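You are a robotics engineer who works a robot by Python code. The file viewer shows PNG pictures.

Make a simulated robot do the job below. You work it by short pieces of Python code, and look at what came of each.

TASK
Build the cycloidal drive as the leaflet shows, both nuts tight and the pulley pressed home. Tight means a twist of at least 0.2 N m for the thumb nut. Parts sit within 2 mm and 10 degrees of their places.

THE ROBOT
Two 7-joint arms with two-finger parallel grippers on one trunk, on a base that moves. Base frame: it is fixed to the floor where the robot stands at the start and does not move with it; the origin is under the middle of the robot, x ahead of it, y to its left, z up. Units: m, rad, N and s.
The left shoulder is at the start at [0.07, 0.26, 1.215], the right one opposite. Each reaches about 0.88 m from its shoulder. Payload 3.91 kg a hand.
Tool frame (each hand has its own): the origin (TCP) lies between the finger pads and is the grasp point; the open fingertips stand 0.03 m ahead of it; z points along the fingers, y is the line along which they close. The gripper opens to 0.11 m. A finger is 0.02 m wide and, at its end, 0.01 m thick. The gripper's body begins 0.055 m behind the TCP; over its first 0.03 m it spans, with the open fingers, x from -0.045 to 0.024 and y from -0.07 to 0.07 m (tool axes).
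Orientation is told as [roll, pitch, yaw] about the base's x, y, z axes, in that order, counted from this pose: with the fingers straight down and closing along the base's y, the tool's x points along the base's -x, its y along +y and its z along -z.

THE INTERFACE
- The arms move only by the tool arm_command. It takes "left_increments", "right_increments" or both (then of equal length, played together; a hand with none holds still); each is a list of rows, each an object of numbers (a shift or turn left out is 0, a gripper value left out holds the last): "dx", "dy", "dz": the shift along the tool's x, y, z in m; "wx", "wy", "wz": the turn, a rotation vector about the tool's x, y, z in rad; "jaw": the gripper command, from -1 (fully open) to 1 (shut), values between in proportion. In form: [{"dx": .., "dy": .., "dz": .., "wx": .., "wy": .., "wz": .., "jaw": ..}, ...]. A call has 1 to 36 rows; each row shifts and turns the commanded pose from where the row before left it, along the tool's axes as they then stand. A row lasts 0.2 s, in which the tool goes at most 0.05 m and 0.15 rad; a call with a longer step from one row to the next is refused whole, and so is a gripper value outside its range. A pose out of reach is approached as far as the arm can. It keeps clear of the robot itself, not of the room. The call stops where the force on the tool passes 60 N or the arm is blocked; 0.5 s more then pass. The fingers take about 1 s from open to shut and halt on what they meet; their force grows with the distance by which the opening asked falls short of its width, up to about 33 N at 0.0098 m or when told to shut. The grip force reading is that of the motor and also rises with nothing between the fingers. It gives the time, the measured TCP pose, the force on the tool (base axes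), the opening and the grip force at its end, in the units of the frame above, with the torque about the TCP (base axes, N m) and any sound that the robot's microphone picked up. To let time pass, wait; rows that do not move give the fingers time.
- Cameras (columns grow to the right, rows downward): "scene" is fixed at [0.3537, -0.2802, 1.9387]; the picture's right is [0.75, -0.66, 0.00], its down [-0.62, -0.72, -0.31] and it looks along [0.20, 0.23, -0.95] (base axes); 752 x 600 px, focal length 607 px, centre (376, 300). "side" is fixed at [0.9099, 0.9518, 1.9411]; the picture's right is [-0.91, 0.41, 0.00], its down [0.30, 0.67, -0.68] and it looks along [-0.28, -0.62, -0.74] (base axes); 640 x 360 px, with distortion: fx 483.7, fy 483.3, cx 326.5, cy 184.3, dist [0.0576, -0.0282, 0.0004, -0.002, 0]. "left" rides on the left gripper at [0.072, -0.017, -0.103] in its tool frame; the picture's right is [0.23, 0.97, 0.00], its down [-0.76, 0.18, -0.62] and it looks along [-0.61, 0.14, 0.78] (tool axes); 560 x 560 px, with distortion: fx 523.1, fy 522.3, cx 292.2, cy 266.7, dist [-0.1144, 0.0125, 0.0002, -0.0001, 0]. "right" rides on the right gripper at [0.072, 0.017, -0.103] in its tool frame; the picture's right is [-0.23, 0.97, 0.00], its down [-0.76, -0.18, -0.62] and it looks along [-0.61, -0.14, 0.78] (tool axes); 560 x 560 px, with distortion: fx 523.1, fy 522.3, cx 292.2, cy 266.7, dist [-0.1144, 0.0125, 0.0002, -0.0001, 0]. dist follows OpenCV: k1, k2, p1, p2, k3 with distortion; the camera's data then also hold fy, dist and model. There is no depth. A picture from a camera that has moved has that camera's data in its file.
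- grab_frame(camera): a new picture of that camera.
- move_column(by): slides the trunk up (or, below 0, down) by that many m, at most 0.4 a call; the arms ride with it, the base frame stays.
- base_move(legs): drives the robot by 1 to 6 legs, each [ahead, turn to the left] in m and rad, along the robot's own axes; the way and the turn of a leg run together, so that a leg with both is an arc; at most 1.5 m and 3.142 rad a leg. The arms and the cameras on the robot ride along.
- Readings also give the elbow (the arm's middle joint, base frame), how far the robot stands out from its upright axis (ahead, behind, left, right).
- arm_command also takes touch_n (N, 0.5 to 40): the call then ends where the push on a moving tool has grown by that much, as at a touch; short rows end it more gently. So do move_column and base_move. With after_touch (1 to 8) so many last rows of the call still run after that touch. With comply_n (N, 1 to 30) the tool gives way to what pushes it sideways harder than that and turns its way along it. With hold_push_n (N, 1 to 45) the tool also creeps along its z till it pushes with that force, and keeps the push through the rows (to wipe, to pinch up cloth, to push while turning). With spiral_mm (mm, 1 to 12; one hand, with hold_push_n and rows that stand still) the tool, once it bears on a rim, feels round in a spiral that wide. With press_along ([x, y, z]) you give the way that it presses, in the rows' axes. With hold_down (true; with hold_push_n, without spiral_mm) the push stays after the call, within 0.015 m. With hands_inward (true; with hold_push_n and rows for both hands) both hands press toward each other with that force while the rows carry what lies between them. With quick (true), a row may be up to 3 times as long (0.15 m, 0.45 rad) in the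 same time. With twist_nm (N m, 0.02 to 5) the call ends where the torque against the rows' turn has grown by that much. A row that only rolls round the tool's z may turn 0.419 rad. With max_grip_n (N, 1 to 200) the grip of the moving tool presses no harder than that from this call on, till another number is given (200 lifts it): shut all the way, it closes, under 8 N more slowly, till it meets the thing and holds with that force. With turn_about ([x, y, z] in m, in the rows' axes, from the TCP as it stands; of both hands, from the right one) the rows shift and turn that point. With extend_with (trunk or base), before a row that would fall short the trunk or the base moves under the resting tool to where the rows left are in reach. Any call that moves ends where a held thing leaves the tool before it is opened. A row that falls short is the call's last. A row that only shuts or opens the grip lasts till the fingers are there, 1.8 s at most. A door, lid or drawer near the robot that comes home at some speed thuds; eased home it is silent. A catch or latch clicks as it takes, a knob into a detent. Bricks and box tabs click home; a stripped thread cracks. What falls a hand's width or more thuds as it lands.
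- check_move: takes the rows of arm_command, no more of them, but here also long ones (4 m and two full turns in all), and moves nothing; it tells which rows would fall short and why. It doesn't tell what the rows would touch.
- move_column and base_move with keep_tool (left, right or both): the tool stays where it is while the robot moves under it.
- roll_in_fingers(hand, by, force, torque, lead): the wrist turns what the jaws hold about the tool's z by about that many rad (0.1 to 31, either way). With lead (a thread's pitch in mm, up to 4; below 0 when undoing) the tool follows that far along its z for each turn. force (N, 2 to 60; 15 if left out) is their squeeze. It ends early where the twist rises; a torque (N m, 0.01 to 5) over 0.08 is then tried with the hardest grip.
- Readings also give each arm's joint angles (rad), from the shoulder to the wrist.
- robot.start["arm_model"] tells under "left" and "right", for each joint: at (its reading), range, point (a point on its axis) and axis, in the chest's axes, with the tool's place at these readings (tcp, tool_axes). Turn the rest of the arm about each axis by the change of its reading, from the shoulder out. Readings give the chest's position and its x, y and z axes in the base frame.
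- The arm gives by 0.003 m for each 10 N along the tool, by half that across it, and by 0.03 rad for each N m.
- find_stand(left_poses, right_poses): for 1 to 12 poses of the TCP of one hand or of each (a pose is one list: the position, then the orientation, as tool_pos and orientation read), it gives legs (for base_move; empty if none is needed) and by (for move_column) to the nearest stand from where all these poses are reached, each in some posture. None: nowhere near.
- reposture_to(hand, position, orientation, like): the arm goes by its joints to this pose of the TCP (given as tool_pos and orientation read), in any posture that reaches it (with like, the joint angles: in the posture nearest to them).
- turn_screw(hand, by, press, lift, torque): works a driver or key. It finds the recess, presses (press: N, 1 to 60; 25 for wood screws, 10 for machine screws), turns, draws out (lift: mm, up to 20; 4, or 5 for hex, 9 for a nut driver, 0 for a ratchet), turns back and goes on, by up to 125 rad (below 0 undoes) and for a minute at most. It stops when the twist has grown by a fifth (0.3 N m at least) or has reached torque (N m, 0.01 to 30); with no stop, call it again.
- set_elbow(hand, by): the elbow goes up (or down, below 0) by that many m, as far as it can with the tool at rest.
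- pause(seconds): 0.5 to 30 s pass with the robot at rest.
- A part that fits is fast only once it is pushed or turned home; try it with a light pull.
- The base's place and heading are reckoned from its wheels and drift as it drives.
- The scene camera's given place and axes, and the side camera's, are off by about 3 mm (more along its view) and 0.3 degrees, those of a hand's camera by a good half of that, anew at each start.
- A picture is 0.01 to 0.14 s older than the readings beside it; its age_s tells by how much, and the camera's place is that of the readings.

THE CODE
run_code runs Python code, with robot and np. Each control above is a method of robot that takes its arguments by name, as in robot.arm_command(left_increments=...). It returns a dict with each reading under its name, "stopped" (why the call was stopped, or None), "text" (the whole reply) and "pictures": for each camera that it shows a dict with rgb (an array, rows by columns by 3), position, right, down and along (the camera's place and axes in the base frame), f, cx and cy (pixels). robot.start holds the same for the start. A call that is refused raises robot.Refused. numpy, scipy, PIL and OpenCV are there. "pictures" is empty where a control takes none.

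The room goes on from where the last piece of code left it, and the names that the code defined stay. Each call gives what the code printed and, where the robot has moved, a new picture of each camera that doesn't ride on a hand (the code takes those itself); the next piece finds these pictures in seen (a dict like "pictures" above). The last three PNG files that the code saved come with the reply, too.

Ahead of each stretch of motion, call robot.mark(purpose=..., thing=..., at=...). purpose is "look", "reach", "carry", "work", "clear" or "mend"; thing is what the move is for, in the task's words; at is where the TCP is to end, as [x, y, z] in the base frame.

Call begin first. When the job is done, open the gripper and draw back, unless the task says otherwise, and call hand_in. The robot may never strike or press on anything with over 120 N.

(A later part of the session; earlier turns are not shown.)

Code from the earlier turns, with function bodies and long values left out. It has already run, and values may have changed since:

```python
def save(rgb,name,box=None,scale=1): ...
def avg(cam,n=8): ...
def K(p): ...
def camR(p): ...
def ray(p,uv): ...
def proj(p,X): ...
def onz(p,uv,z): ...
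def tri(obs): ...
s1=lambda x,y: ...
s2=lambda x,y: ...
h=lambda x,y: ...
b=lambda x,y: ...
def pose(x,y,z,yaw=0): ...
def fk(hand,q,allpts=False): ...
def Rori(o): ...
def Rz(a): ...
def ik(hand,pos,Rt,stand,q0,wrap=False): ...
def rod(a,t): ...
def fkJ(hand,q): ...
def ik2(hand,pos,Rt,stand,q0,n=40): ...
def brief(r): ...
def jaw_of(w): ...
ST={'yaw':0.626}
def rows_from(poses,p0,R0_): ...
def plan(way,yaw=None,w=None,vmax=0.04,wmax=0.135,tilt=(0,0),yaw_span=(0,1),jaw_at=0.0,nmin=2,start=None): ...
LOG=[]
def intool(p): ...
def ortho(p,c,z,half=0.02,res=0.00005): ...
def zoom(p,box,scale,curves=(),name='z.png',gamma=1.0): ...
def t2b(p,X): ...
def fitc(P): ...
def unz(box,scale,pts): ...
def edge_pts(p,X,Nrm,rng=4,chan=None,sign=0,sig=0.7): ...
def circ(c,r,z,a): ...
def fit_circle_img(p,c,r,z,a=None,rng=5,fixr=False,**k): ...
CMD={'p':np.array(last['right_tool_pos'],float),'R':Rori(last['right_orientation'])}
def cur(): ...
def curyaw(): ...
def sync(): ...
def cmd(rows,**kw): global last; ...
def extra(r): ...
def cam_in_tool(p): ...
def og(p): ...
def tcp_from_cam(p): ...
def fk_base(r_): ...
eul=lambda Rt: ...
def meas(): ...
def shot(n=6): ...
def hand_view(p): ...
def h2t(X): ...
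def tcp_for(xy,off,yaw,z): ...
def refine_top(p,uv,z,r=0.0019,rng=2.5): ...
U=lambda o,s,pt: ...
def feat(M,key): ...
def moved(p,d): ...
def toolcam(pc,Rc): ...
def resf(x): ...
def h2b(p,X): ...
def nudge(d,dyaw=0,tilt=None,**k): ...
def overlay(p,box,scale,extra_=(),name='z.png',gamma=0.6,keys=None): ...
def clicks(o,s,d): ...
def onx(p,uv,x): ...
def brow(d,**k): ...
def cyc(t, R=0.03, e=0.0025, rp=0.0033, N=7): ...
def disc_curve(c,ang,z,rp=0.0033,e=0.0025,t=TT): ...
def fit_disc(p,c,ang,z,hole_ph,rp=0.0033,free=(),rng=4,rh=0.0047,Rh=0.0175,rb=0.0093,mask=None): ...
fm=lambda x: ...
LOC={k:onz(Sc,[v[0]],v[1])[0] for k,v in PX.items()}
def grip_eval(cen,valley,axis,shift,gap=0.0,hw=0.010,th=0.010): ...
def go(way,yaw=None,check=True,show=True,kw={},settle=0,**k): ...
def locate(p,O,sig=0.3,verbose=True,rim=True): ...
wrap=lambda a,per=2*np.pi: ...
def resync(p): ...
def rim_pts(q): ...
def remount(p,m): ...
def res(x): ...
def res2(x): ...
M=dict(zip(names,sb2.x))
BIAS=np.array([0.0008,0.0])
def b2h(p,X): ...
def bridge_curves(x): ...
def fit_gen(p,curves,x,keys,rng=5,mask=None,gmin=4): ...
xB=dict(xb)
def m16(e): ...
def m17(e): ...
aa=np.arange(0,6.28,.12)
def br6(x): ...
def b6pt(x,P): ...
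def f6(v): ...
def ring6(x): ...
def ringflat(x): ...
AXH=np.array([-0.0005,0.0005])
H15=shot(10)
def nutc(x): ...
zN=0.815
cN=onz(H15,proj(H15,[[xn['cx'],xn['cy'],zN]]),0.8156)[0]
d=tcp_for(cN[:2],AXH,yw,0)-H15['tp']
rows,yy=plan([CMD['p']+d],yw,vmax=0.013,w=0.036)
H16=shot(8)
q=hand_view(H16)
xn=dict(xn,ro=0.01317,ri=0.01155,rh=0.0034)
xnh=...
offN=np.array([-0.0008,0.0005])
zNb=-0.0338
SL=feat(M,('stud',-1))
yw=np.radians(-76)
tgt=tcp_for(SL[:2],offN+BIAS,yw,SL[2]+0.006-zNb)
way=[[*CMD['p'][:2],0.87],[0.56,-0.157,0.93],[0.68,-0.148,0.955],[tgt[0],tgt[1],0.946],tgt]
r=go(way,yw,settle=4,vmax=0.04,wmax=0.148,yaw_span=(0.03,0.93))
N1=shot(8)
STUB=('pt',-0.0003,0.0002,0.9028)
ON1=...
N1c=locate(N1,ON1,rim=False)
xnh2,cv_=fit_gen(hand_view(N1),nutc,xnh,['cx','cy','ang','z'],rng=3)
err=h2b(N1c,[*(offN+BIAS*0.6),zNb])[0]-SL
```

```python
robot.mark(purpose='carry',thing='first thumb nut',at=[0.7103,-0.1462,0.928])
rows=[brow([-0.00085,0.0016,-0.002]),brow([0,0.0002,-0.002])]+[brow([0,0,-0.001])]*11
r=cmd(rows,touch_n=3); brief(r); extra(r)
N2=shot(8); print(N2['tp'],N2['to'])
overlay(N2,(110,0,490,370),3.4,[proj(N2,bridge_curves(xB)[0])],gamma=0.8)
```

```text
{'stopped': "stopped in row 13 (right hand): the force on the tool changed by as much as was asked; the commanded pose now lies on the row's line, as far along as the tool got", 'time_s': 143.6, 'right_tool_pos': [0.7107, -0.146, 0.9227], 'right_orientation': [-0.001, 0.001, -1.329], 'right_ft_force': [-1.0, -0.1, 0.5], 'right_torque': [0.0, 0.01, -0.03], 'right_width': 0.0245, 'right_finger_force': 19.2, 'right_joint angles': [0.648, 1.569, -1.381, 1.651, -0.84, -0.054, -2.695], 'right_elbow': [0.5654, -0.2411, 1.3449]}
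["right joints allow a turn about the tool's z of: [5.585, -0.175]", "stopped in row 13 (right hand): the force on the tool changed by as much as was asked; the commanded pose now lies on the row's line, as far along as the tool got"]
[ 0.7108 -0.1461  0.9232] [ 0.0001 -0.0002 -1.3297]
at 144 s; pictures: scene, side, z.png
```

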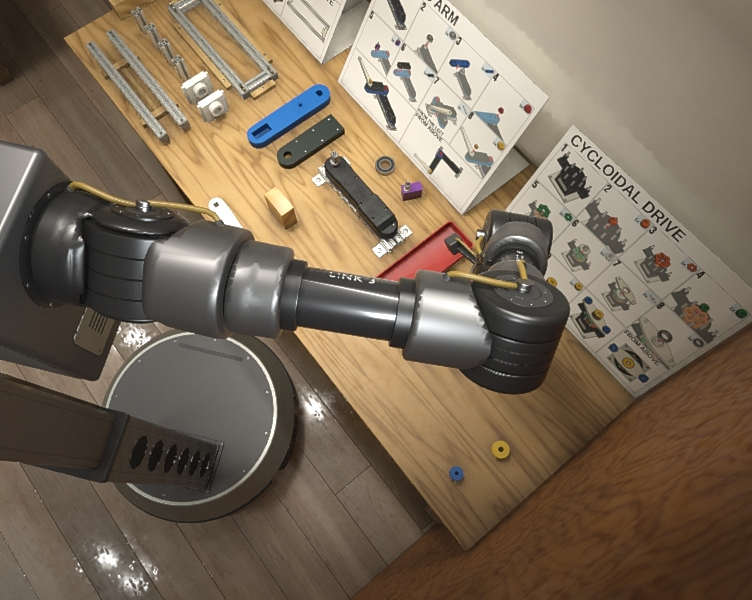

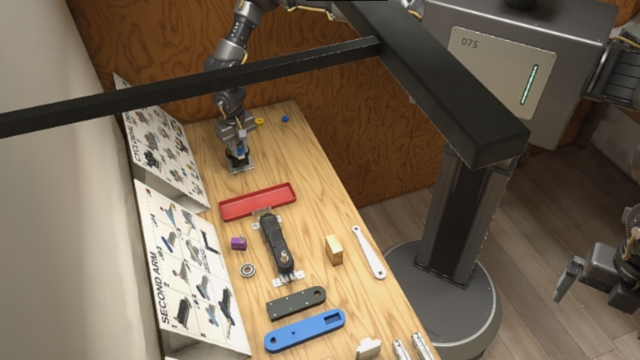

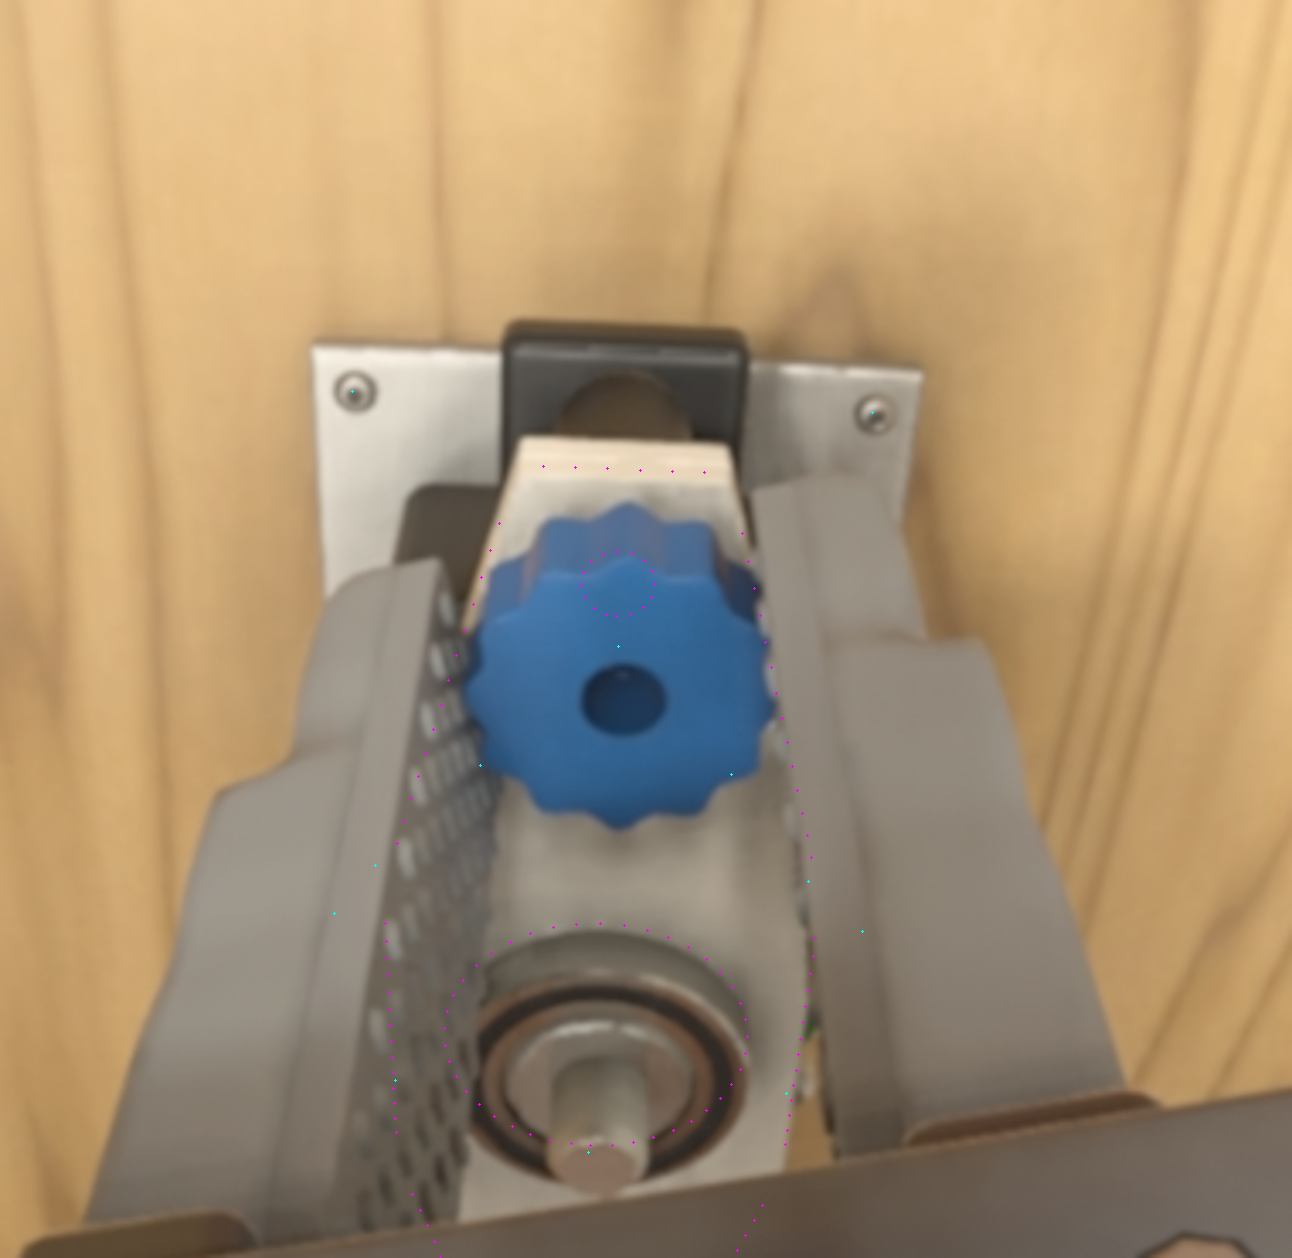

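```python
robot.mark(purpose='work',thing='first thumb nut',at=[0.7107,-0.146,0.922])
r=cmd([dict(wz=0.2)]+[dict(wz=0.385)]*13+[dict(wz=0.2)],hold_push_n=4,twist_nm=0.2); brief(r); extra(r)
ST['yaw']-=5.4
N3=shot(8); print(N3['tp'],N3['to'])
xnh3,cv_=fit_gen(hand_view(N3),nutc,xnh2,['cx','cy','ang','z'],rng=3); print(fm(xnh3))
overlay(N3,(110,0,490,370),3.4,[proj(N3,bridge_curves(xB)[0])],gamma=0.8)
```

```text
{'stopped': None, 'time_s': 147.2, 'right_tool_pos': [0.7095, -0.1468, 0.9217], 'right_orientation': [-0.002, 0.002, -0.454], 'right_ft_force': [-1.0, -2.4, 2.4], 'right_torque': [0.04, 0.02, 0.04], 'right_width': 0.0245, 'right_finger_force': 19.5, 'right_joint angles': [0.494, 1.567, -1.227, 1.648, -0.841, -0.056, 2.71], 'right_elbow': [0.5689, -0.2413, 1.3476]}
["right joints allow a turn about the tool's z of: [0.175, -5.585]"]
[ 0.7101 -0.1467  0.9218] [-0.002   0.0008 -0.4519]
{'cx': -0.88, 'cy': 0.52, 'z': -18.71, 'ang': 15.23, 'ro': 13.17, 'ri': 11.55, 'rh': 3.4, 'med': 0.22}
at 147 s; pictures: scene, side, z.png
```

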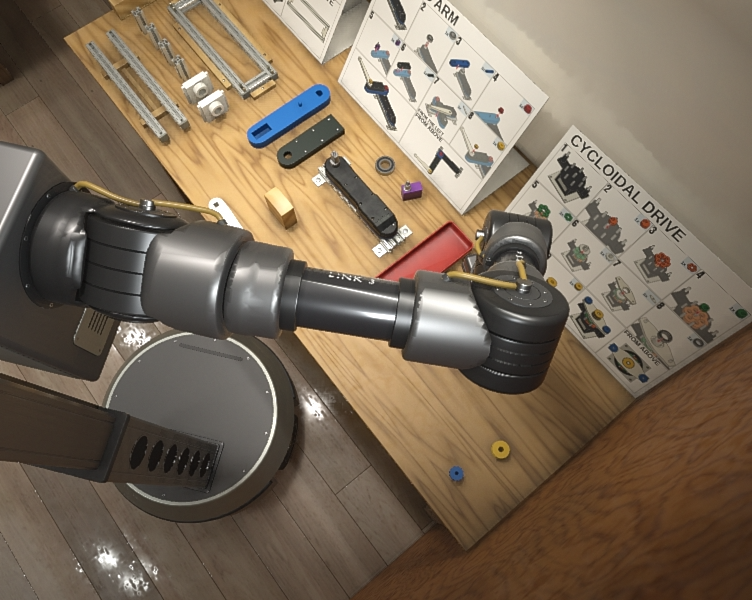

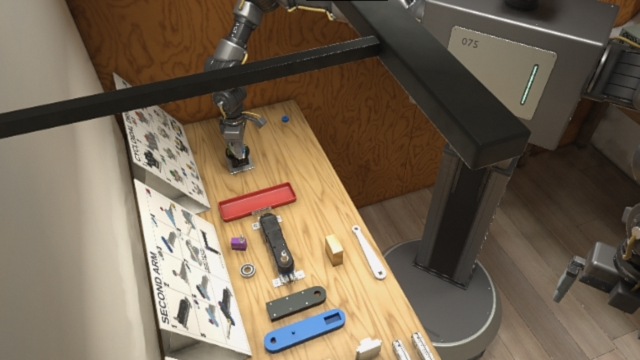

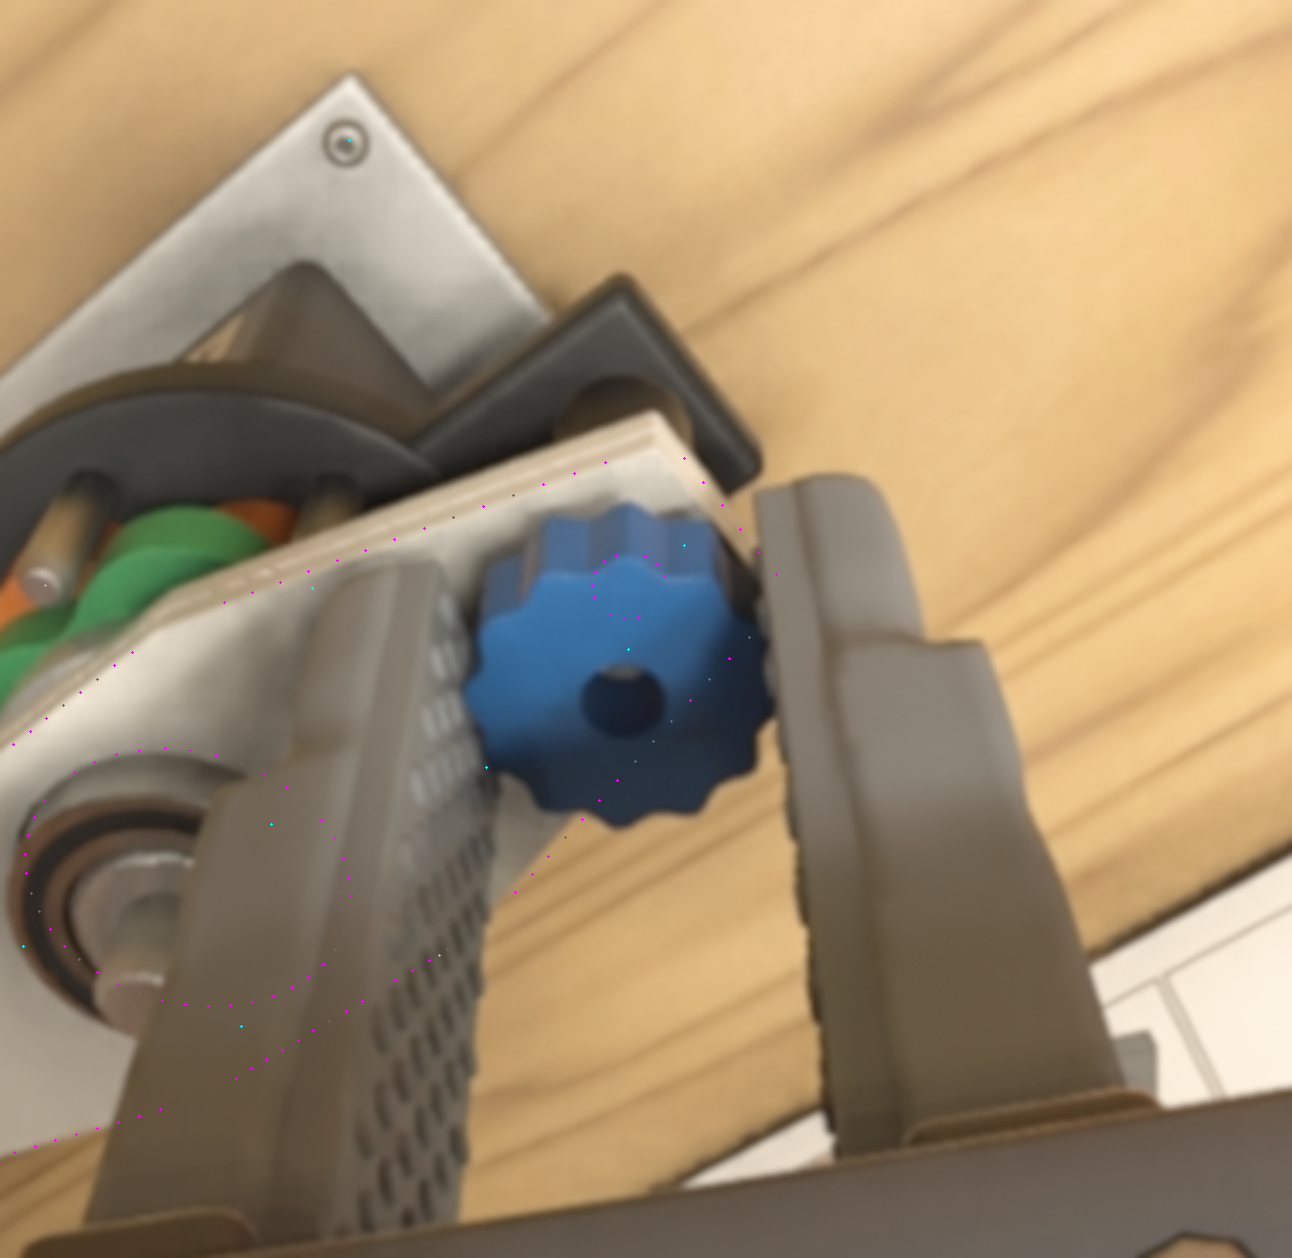

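```python
robot.mark(purpose='work',thing='first thumb nut',at=[0.710,-0.1467,0.9195])
r=robot.roll_in_fingers(hand='right',by=24,force=15,torque=0.35,lead=1.0); last=r; LOG.append(r); brief(r); extra(r)
N4=shot(8); print(N4['tp'],N4['to'])
overlay(N4,(110,0,490,370),3.4,[proj(N4,bridge_curves(xB)[0])],gamma=0.8)
```

```text
{'stopped': None, 'time_s': 214.2, 'right_tool_pos': [0.7127, -0.1463, 0.9182], 'right_orientation': [-0.005, -0.013, -0.289], 'right_ft_force': [-0.1, -0.2, -0.4], 'right_torque': [-0.01, 0.04, 0.01], 'right_width': 0.0388, 'right_finger_force': 0.0, 'right_joint angles': [0.073, 1.562, -0.812, 1.651, -0.833, -0.077, 2.546], 'right_elbow': [0.5632, -0.2409, 1.3404]}
['fingers rolled: 18.675', 'strokes: 7']
[ 0.7112 -0.1466  0.9183] [-0.0051 -0.0129 -0.2893]
at 214 s; pictures: scene, side, z.png
```

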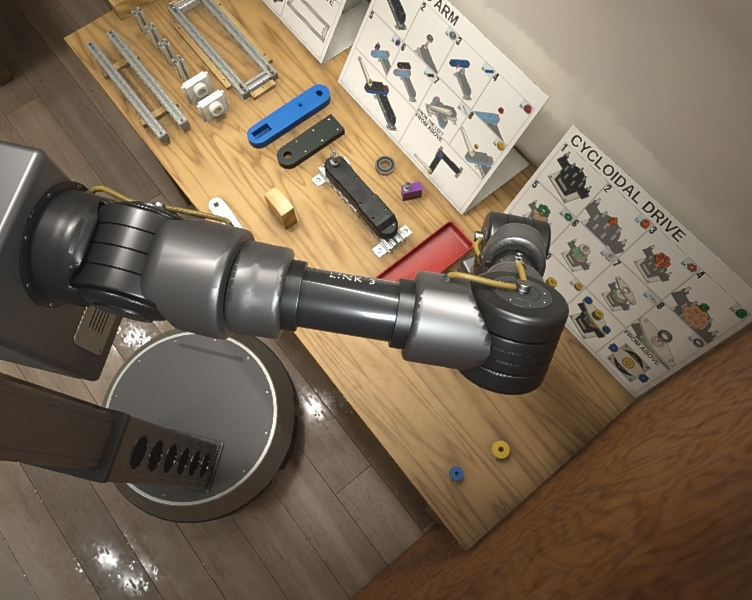

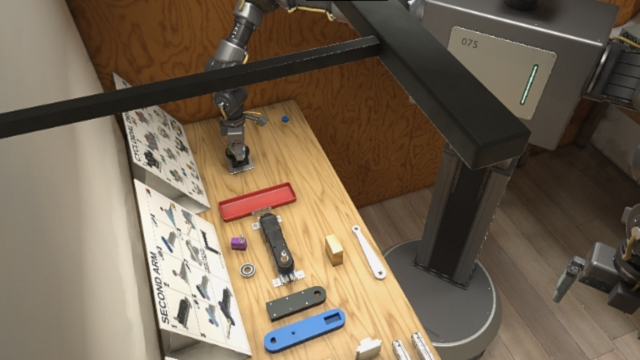

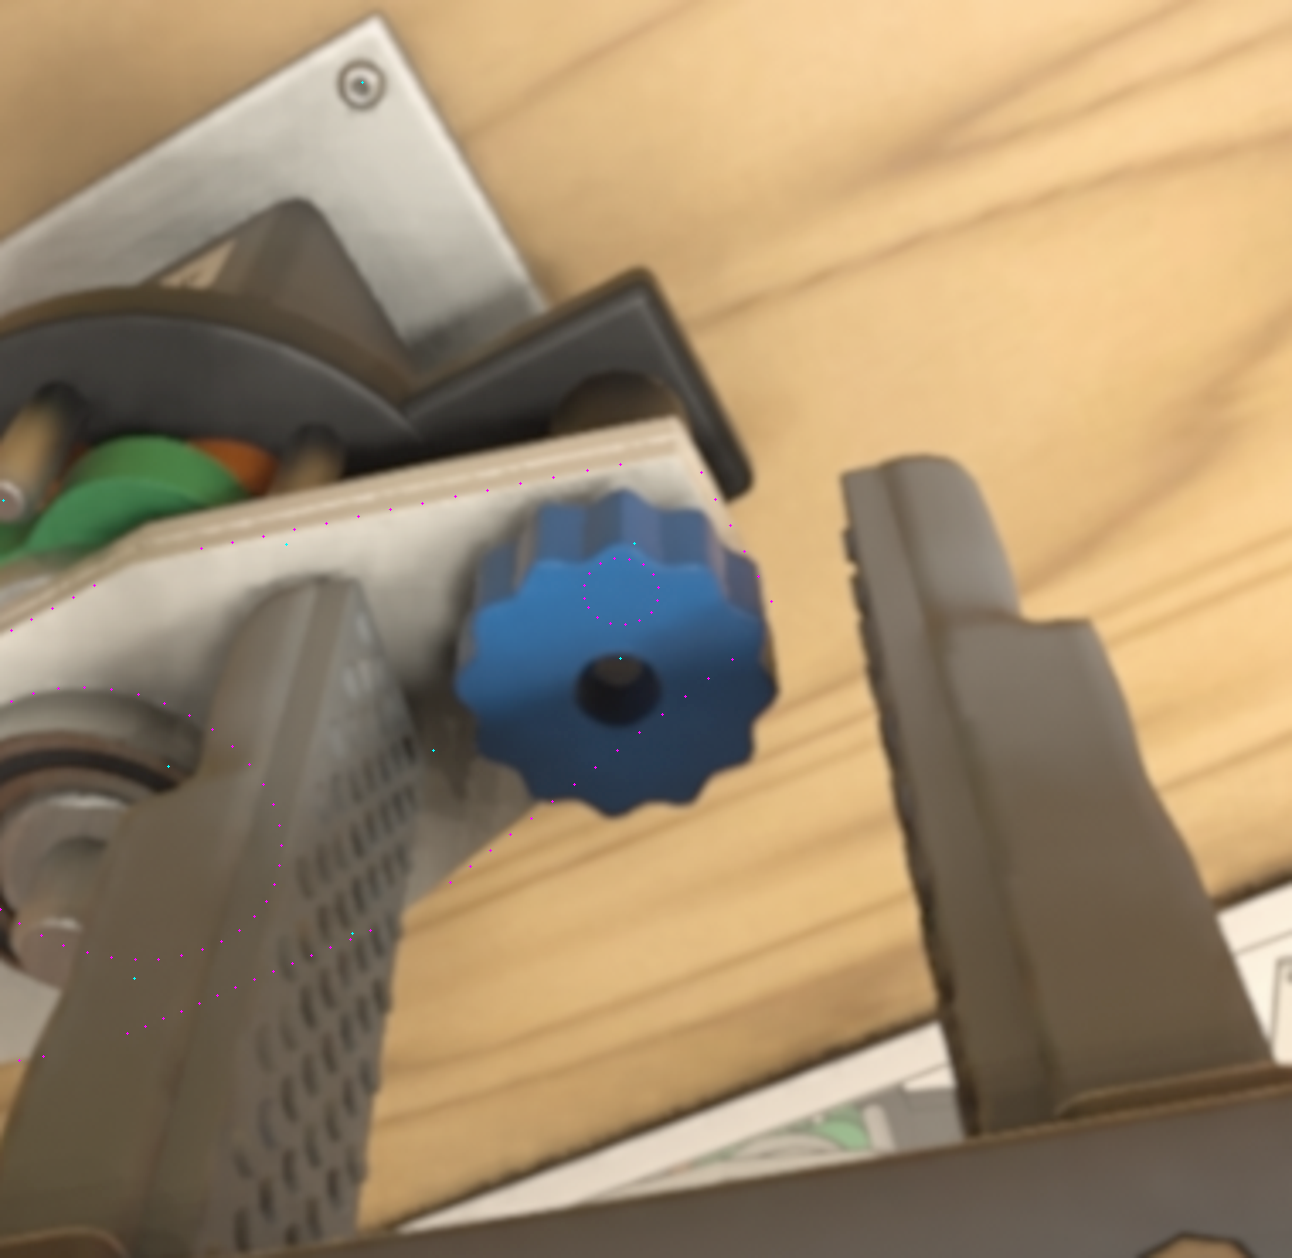

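```python
print(last.keys()); print(last['text'])
import inspect
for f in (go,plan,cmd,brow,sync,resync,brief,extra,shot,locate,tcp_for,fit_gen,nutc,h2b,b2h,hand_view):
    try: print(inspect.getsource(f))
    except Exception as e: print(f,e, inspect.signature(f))
```

```text
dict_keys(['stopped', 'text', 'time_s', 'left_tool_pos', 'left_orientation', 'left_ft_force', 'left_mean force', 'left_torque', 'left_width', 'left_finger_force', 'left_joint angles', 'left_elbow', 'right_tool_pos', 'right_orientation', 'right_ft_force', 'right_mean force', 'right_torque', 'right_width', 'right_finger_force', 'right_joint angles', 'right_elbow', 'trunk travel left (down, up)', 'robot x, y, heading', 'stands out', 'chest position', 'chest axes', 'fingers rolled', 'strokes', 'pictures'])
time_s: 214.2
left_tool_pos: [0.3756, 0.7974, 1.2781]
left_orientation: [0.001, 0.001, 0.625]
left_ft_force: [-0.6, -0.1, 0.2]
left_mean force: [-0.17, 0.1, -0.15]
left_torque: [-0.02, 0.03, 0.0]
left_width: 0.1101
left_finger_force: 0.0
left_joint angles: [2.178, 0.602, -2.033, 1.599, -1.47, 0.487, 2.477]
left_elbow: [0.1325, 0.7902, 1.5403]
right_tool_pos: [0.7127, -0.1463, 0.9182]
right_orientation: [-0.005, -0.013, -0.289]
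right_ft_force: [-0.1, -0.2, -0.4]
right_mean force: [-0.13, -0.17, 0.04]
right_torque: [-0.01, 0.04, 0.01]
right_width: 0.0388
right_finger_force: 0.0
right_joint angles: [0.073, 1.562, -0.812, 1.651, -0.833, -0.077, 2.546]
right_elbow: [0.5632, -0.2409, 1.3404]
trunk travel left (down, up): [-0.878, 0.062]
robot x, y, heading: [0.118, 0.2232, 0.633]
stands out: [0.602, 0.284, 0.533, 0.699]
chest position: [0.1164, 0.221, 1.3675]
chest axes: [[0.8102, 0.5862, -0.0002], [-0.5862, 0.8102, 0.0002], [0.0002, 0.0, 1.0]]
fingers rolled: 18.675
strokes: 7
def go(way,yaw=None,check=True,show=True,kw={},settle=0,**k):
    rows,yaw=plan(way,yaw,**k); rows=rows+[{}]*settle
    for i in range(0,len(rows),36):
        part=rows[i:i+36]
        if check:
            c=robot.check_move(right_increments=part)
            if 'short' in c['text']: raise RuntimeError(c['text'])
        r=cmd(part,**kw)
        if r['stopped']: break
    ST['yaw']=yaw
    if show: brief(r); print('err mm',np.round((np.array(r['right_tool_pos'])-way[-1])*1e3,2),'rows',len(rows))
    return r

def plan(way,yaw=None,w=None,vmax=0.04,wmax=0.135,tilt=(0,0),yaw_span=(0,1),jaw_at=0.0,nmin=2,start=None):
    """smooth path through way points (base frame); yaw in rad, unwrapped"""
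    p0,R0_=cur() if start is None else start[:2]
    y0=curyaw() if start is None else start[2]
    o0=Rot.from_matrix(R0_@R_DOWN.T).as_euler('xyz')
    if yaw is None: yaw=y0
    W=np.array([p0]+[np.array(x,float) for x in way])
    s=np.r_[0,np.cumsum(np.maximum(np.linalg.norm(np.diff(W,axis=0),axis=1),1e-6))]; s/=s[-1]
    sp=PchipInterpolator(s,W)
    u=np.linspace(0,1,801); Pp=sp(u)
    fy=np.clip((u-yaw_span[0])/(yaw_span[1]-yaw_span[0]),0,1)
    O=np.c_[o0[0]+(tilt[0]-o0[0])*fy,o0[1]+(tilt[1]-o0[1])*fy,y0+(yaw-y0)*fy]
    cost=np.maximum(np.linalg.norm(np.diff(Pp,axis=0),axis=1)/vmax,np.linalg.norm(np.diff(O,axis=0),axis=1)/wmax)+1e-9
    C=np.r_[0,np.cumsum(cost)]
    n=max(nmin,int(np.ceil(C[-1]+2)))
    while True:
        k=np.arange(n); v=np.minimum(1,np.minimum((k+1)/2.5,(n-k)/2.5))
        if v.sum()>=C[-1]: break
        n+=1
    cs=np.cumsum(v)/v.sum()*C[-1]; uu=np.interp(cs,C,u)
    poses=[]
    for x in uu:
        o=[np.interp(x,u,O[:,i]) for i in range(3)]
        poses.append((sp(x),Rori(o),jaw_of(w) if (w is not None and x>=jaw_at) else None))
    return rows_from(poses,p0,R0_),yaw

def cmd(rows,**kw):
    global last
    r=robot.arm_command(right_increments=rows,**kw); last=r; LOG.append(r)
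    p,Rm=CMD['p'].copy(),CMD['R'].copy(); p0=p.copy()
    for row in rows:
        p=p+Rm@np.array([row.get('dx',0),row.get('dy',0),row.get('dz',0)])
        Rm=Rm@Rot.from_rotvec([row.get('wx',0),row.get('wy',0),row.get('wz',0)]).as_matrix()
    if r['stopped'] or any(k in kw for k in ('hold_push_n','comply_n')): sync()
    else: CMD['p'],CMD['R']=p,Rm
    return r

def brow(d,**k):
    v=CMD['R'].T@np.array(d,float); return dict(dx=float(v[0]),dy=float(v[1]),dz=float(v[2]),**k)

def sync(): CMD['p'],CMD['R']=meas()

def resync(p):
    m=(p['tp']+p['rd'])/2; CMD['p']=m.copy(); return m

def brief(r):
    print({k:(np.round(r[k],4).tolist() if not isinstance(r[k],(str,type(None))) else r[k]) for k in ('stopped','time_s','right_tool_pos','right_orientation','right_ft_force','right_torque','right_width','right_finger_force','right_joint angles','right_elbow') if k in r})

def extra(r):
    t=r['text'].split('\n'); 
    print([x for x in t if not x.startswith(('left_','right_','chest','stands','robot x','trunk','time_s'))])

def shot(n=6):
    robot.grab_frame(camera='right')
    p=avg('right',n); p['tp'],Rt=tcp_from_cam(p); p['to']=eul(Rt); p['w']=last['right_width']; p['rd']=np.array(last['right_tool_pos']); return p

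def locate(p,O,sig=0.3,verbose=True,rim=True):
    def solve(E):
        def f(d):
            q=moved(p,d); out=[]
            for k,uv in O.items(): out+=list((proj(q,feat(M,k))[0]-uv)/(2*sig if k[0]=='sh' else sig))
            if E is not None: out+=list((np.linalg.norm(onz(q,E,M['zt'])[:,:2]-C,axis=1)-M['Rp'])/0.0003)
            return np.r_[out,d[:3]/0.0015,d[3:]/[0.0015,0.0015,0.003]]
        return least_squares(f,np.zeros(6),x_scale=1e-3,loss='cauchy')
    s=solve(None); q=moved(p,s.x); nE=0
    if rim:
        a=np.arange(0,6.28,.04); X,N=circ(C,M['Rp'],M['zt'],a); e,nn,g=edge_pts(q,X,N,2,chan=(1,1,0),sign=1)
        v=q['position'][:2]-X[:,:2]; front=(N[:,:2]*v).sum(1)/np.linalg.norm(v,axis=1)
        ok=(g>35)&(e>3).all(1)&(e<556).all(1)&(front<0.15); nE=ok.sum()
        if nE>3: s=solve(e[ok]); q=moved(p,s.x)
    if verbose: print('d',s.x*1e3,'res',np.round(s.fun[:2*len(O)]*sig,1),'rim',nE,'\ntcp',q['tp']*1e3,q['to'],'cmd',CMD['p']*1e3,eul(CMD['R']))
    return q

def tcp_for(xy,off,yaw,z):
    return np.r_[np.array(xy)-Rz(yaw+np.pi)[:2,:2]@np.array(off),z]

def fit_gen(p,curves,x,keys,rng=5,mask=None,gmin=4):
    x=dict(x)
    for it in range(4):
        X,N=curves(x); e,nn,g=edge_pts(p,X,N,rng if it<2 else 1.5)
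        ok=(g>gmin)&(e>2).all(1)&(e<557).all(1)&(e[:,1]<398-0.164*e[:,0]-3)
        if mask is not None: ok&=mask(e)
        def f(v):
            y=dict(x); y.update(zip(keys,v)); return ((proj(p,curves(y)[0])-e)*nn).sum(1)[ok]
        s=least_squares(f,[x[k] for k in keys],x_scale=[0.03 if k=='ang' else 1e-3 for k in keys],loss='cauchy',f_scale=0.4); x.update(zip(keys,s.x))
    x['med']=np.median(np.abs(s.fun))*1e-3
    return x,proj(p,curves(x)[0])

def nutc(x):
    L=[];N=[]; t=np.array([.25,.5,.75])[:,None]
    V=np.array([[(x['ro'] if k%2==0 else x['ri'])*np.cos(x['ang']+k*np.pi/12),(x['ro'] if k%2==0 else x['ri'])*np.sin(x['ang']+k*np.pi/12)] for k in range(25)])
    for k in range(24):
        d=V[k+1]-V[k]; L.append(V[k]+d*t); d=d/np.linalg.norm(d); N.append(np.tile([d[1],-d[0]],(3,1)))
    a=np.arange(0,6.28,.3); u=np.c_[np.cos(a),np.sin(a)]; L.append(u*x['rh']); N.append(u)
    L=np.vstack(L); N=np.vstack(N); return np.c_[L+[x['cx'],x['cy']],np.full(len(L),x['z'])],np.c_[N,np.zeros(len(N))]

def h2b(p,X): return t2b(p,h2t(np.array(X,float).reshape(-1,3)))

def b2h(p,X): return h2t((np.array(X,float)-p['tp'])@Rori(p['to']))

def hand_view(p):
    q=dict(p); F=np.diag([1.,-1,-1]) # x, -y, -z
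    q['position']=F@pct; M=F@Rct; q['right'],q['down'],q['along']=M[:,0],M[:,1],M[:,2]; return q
at 214 s; pictures: none, as the robot has not moved
```

```python
print([ (l['time_s'],l['stopped']) for l in LOG[-5:]])
print(repr(last['stopped']), repr(last['text'][-200:]))
save(N4,'a.png') if 'save' in globals() else None
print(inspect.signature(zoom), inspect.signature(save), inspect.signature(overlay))
print(N4['tp'],N4['to'])
print(xB); print(xn)
```

```text
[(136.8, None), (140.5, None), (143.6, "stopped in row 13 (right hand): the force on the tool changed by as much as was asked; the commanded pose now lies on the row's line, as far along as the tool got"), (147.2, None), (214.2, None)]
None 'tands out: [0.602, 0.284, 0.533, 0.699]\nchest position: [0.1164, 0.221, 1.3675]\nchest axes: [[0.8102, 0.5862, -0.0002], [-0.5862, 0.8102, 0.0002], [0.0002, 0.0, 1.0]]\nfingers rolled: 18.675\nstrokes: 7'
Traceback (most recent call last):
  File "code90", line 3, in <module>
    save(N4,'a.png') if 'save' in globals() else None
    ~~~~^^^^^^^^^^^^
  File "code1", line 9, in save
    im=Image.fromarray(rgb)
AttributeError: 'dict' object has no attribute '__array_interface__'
at 214 s; pictures: none, as the robot has not moved
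```

```python
print(N4['tp'],N4['to'])
print(xB); print(xn)
save(N4['rgb'],'a.png')
```

```text
[ 0.7112 -0.1466  0.9183] [-0.0051 -0.0129 -0.2893]
{'cx': np.float64(0.7082316750594194), 'cy': np.float64(-0.20153066180502785), 'ang': np.float64(-1.604565147779708), 'z': 0.8859, 'a': 0.02, 'w': 0.022, 'l': 0.066, 'we': 0.009, 'rp': np.float64(0.016243841659098937), 'rh': np.float64(0.0032338964654069855), 'med': np.float64(0.00010943099580709104)}
{'cx': np.float64(0.4909614779856751), 'cy': np.float64(-0.1615247677427923), 'z': 0.815, 'ang': np.float64(-0.07461415058653462), 'ro': 0.01317, 'ri': 0.01155, 'rh': 0.0034, 'med': np.float64(0.0001190159071862631)}
at 214 s; pictures: a.png
```

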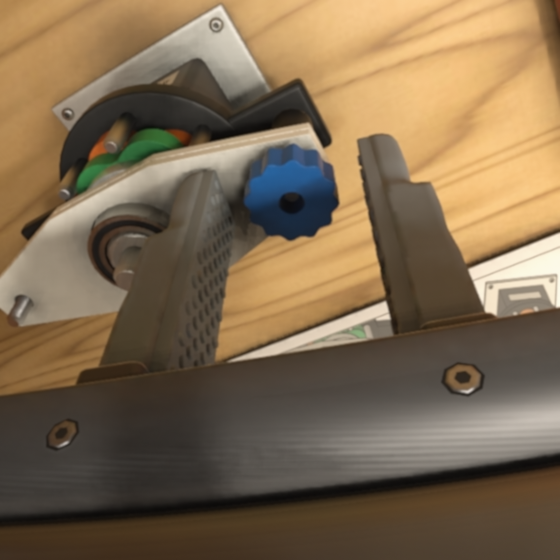

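```python
robot.mark(purpose='work',thing='thumb nut',at=[0.7112,-0.1466,0.918])
r=robot.roll_in_fingers(hand='right',by=9,force=15,torque=0.35,lead=1.0); last=r; LOG.append(r)
brief(r); extra(r)
N5=shot(); print(N5['tp'],N5['to']); save(N5['rgb'],'a.png')
```

```text
{'stopped': 'the twist at the wrist rose to the torque asked for', 'time_s': 247.1, 'right_tool_pos': [0.7108, -0.1469, 0.9194], 'right_orientation': [-0.008, 0.005, 1.978], 'right_ft_force': [0.4, -0.1, 0.7], 'right_torque': [-0.01, 0.0, -0.01], 'right_width': 0.0393, 'right_finger_force': 0.0, 'right_joint angles': [0.031, 1.564, -0.775, 1.644, -0.824, -0.061, 0.274], 'right_elbow': [0.5672, -0.2412, 1.3448]}
['fingers rolled: 4.014', 'strokes: 4', 'stopped: the twist at the wrist rose to the torque asked for']
[ 0.7093 -0.1483  0.9177] [-0.0059  0.003   1.9793]
at 247 s; pictures: scene, side, a.png
```

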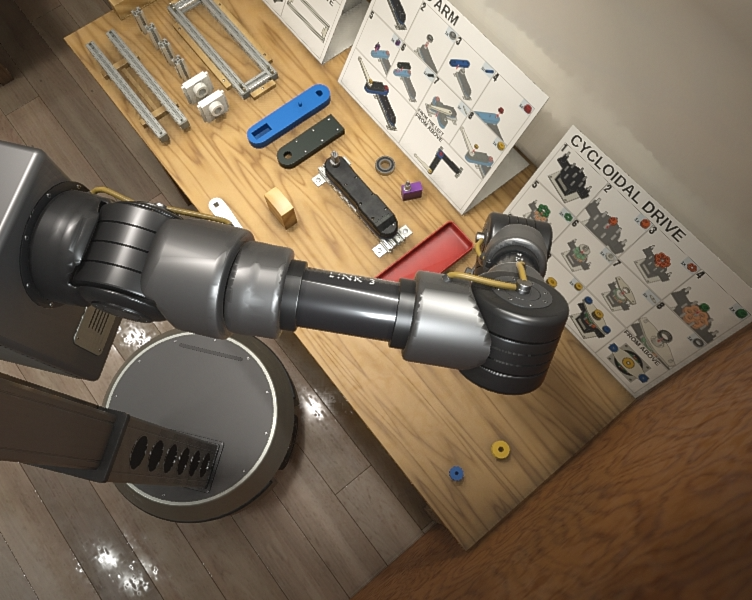

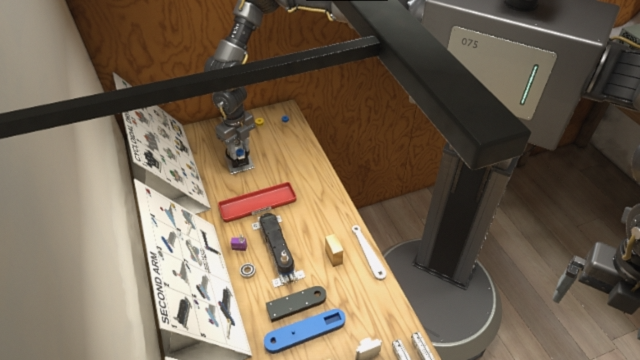

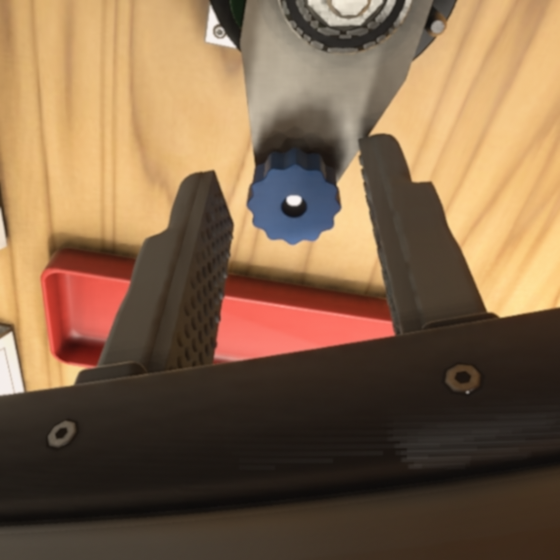

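```python
sync(); ST['yaw']=1.978-2*np.pi
print(CMD['p'],eul(CMD['R']),curyaw())
# nut-1 height from two hand pictures (N4,N5)
for nm,p in (('N4',N4),('N5',N5)):
    best=None
    c0=onz(p,[[293,203]],0.9015)[0]
    for a in np.radians([0,10,20]):
        x,cv_=fit_gen(p,nutc,dict(xn,cx=c0[0],cy=c0[1],z=0.9015,ang=a),['cx','cy','ang'],rng=4)
        if best is None or x['med']<best[0]['med']: best=(x,cv_)
    x,cv_=fit_gen(p,nutc,best[0],['cx','cy','ang','z'],rng=2)
    print(nm,{k:round(float(v),5) for k,v in x.items()})
    zoom(p,(200,100,400,300),4,[cv_],nm+'.png',gamma=0.7)
print(LOC['nut2'],LOC['pul'])
```

```text
[ 0.7093 -0.1483  0.9177] [-0.0059  0.003   1.9793] -4.30387271831373
N4 {'cx': 0.7107, 'cy': -0.14722, 'z': 0.9001, 'ang': -0.02615, 'ro': 0.01317, 'ri': 0.01155, 'rh': 0.0034, 'med': 0.00024}
N5 {'cx': 0.70928, 'cy': -0.14676, 'z': 0.89853, 'ang': 0.14658, 'ro': 0.01317, 'ri': 0.01155, 'rh': 0.0034, 'med': 0.00023}
[ 0.4956 -0.3385  0.812 ] [ 0.5846 -0.3599  0.814 ]
at 247 s; pictures: N4.png, N5.png
```

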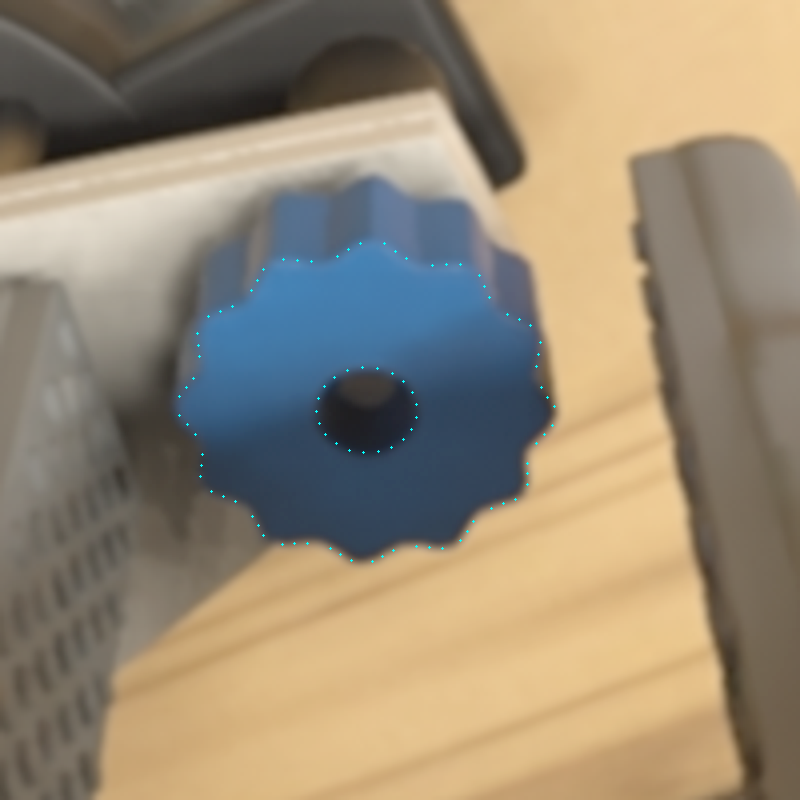

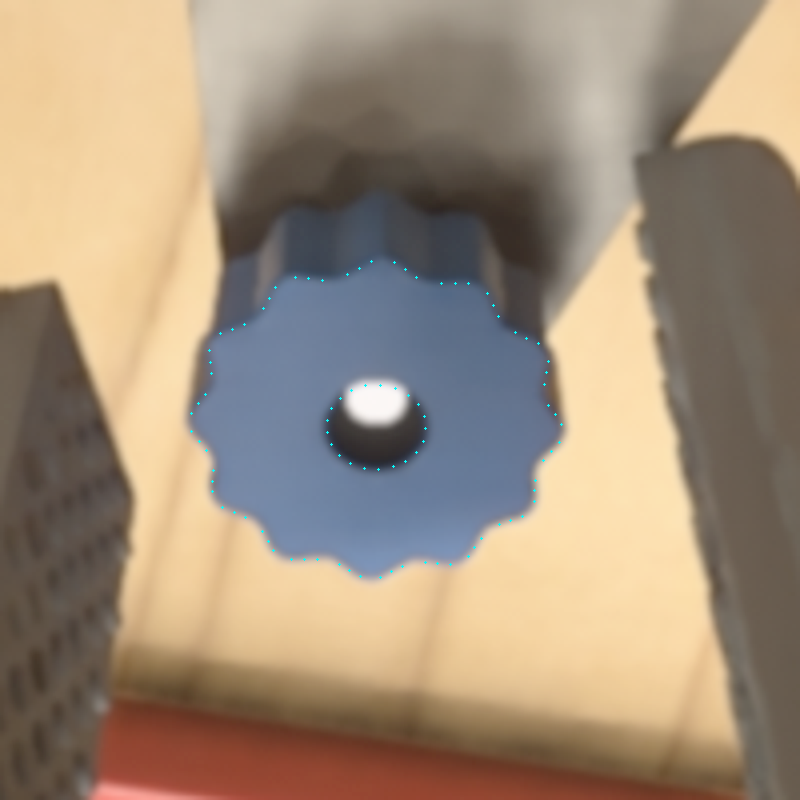

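```python
n2=np.array([0.4948,-0.3385])
yw=np.radians(-150)
tgt=tcp_for(n2,AXH,yw,0.875)
robot.mark(purpose='reach',thing='second thumb nut',at=tgt.tolist())
p0=CMD['p'].copy()
way=[[p0[0],p0[1],0.938],[p0[0]-0.006,p0[1]-0.003,0.956],[0.64,-0.21,0.965],[0.54,-0.30,0.925],[tgt[0]+0.002,tgt[1]+0.001,0.89],tgt]
r=go(way,yw,w=0.042,jaw_at=0.15,yaw_span=(0.1,0.92),settle=3)
Q1=shot(); print(Q1['tp'],Q1['to']); save(Q1['rgb'],'a.png')
print(proj(Q1,[[n2[0],n2[1],0.8156]]))
```

```text
{'stopped': None, 'time_s': 251.2, 'right_tool_pos': [0.4968, -0.3381, 0.8751], 'right_orientation': [-0.001, 0.006, -2.621], 'right_ft_force': [-0.2, -0.5, 0.0], 'right_torque': [0.01, 0.0, -0.01], 'right_width': 0.0421, 'right_finger_force': 0.1, 'right_joint angles': [-0.286, 1.625, -1.658, 1.609, 0.379, 0.016, -1.463], 'right_elbow': [0.5412, -0.2603, 1.36]}
err mm [1.32 0.58 0.1 ] rows 20
[ 0.4952 -0.3379  0.8753] [ 0.0004  0.0042 -2.622 ]
[[295.0617 140.4663]]
at 251 s; pictures: scene, side, a.png
```

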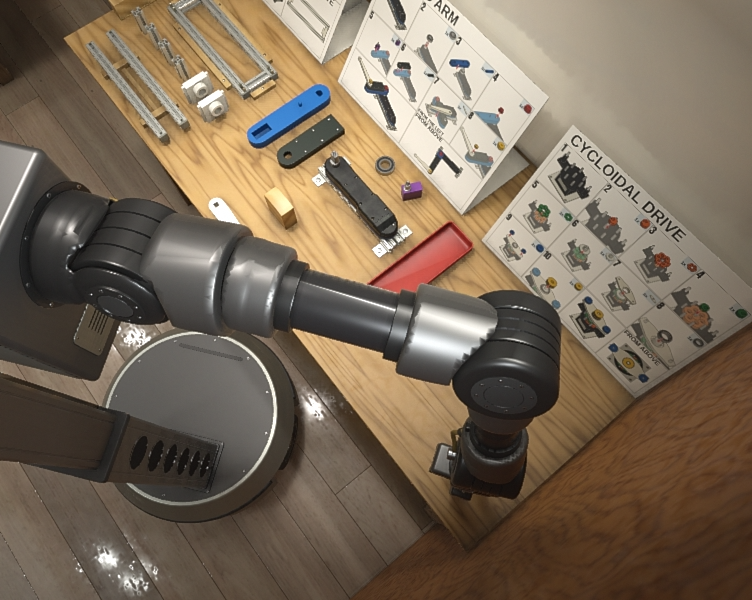

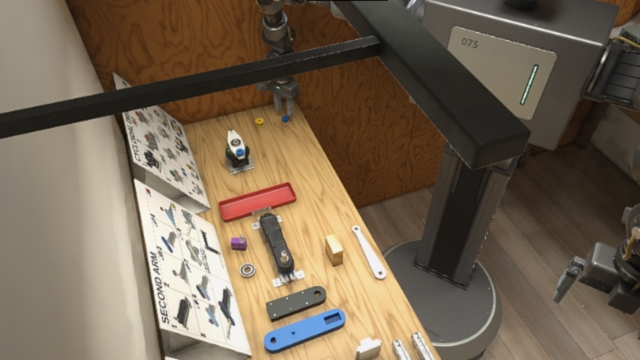

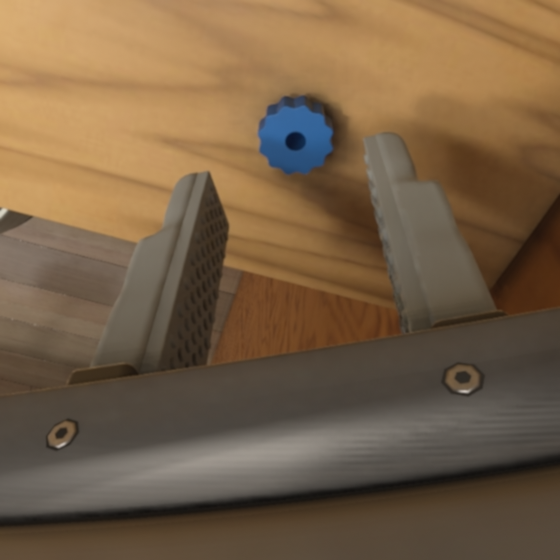

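```python
c0=onz(Q1,[[295.5,141]],0.8152)[0]; best=None
for a in np.radians([0,7,15,22]):
    x,cv_=fit_gen(Q1,nutc,dict(xn,cx=c0[0],cy=c0[1],z=0.8152,ang=a),['cx','cy','ang'],rng=3)
    if best is None or x['med']<best[0]['med']: best=(x,cv_)
xn2,cv_=best; print({k:round(float(v),5) for k,v in xn2.items()},np.degrees(xn2['ang']))
x,_=fit_gen(Q1,nutc,xn2,['cx','cy','ang','z'],rng=2); print({k:round(float(v),5) for k,v in x.items()})
zoom(Q1,(235,80,355,200),6,[cv_],'a.png',gamma=0.7)
print(CMD['p'],Q1['tp'],Q1['rd'],AXH)
```

```text
{'cx': 0.4945, 'cy': -0.33864, 'z': 0.8152, 'ang': 0.05917, 'ro': 0.01317, 'ri': 0.01155, 'rh': 0.0034, 'med': 0.00012} 3.390116795233385
{'cx': 0.49463, 'cy': -0.33859, 'z': 0.81549, 'ang': 0.05891, 'ro': 0.01317, 'ri': 0.01155, 'rh': 0.0034, 'med': 0.00012}
[ 0.4955 -0.3387  0.875 ] [ 0.4952 -0.3379  0.8753] [ 0.4968 -0.3381  0.8751] [-0.0005  0.0005]
at 251 s; pictures: a.png
```

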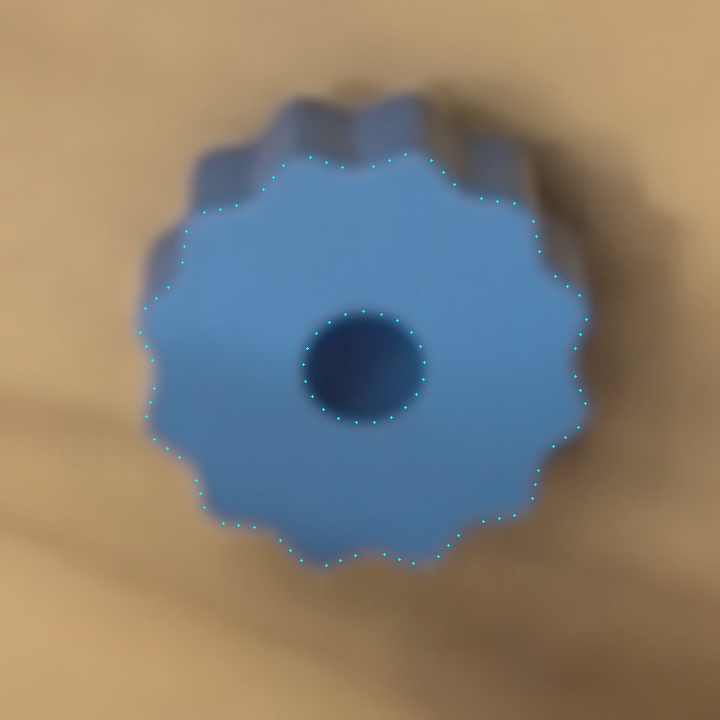

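```python
yw=xn2['ang']+np.radians(15-150)
t=tcp_for([xn2['cx'],xn2['cy']],AXH,yw,0.8338)
t[:2]+=(CMD['p']-Q1['tp'])[:2]
robot.mark(purpose='reach',thing='second thumb nut',at=t.tolist())
r=go([[t[0],t[1],0.852],t],yw,yaw_span=(0,0.55),vmax=0.015,settle=1)
r=cmd([{'jaw':1.0}],max_grip_n=22); brief(r); extra(r)
Q2=shot(); print(Q2['tp'],Q2['to']); save(Q2['rgb'],'a.png')
```

```text
{'stopped': None, 'time_s': 252.8, 'right_tool_pos': [0.4965, -0.338, 0.8337], 'right_orientation': [-0.002, 0.006, -2.303], 'right_ft_force': [-0.1, -1.0, 0.1], 'right_torque': [0.02, 0.02, 0.02], 'right_width': 0.0421, 'right_finger_force': 0.0, 'right_joint angles': [-0.278, 1.52, -1.627, 1.491, 0.339, 0.03, -1.77], 'right_elbow': [0.535, -0.2619, 1.3212]}
err mm [ 0.98  1.37 -0.1 ] rows 7
{'stopped': None, 'time_s': 254.1, 'right_tool_pos': [0.4972, -0.3389, 0.8357], 'right_orientation': [-0.002, 0.004, -2.297], 'right_ft_force': [0.4, 0.4, -0.5], 'right_torque': [-0.04, 0.0, 0.0], 'right_width': 0.0245, 'right_finger_force': 19.0, 'right_joint angles': [-0.276, 1.52, -1.627, 1.491, 0.337, 0.03, -1.777], 'right_elbow': [0.535, -0.2619, 1.3212]}
["right joints allow a turn about the tool's z of: [4.712, -1.222]"]
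[ 0.4966 -0.3391  0.8333] [-0.0007  0.0059 -2.2942]
at 254 s; pictures: scene, side, a.png
```

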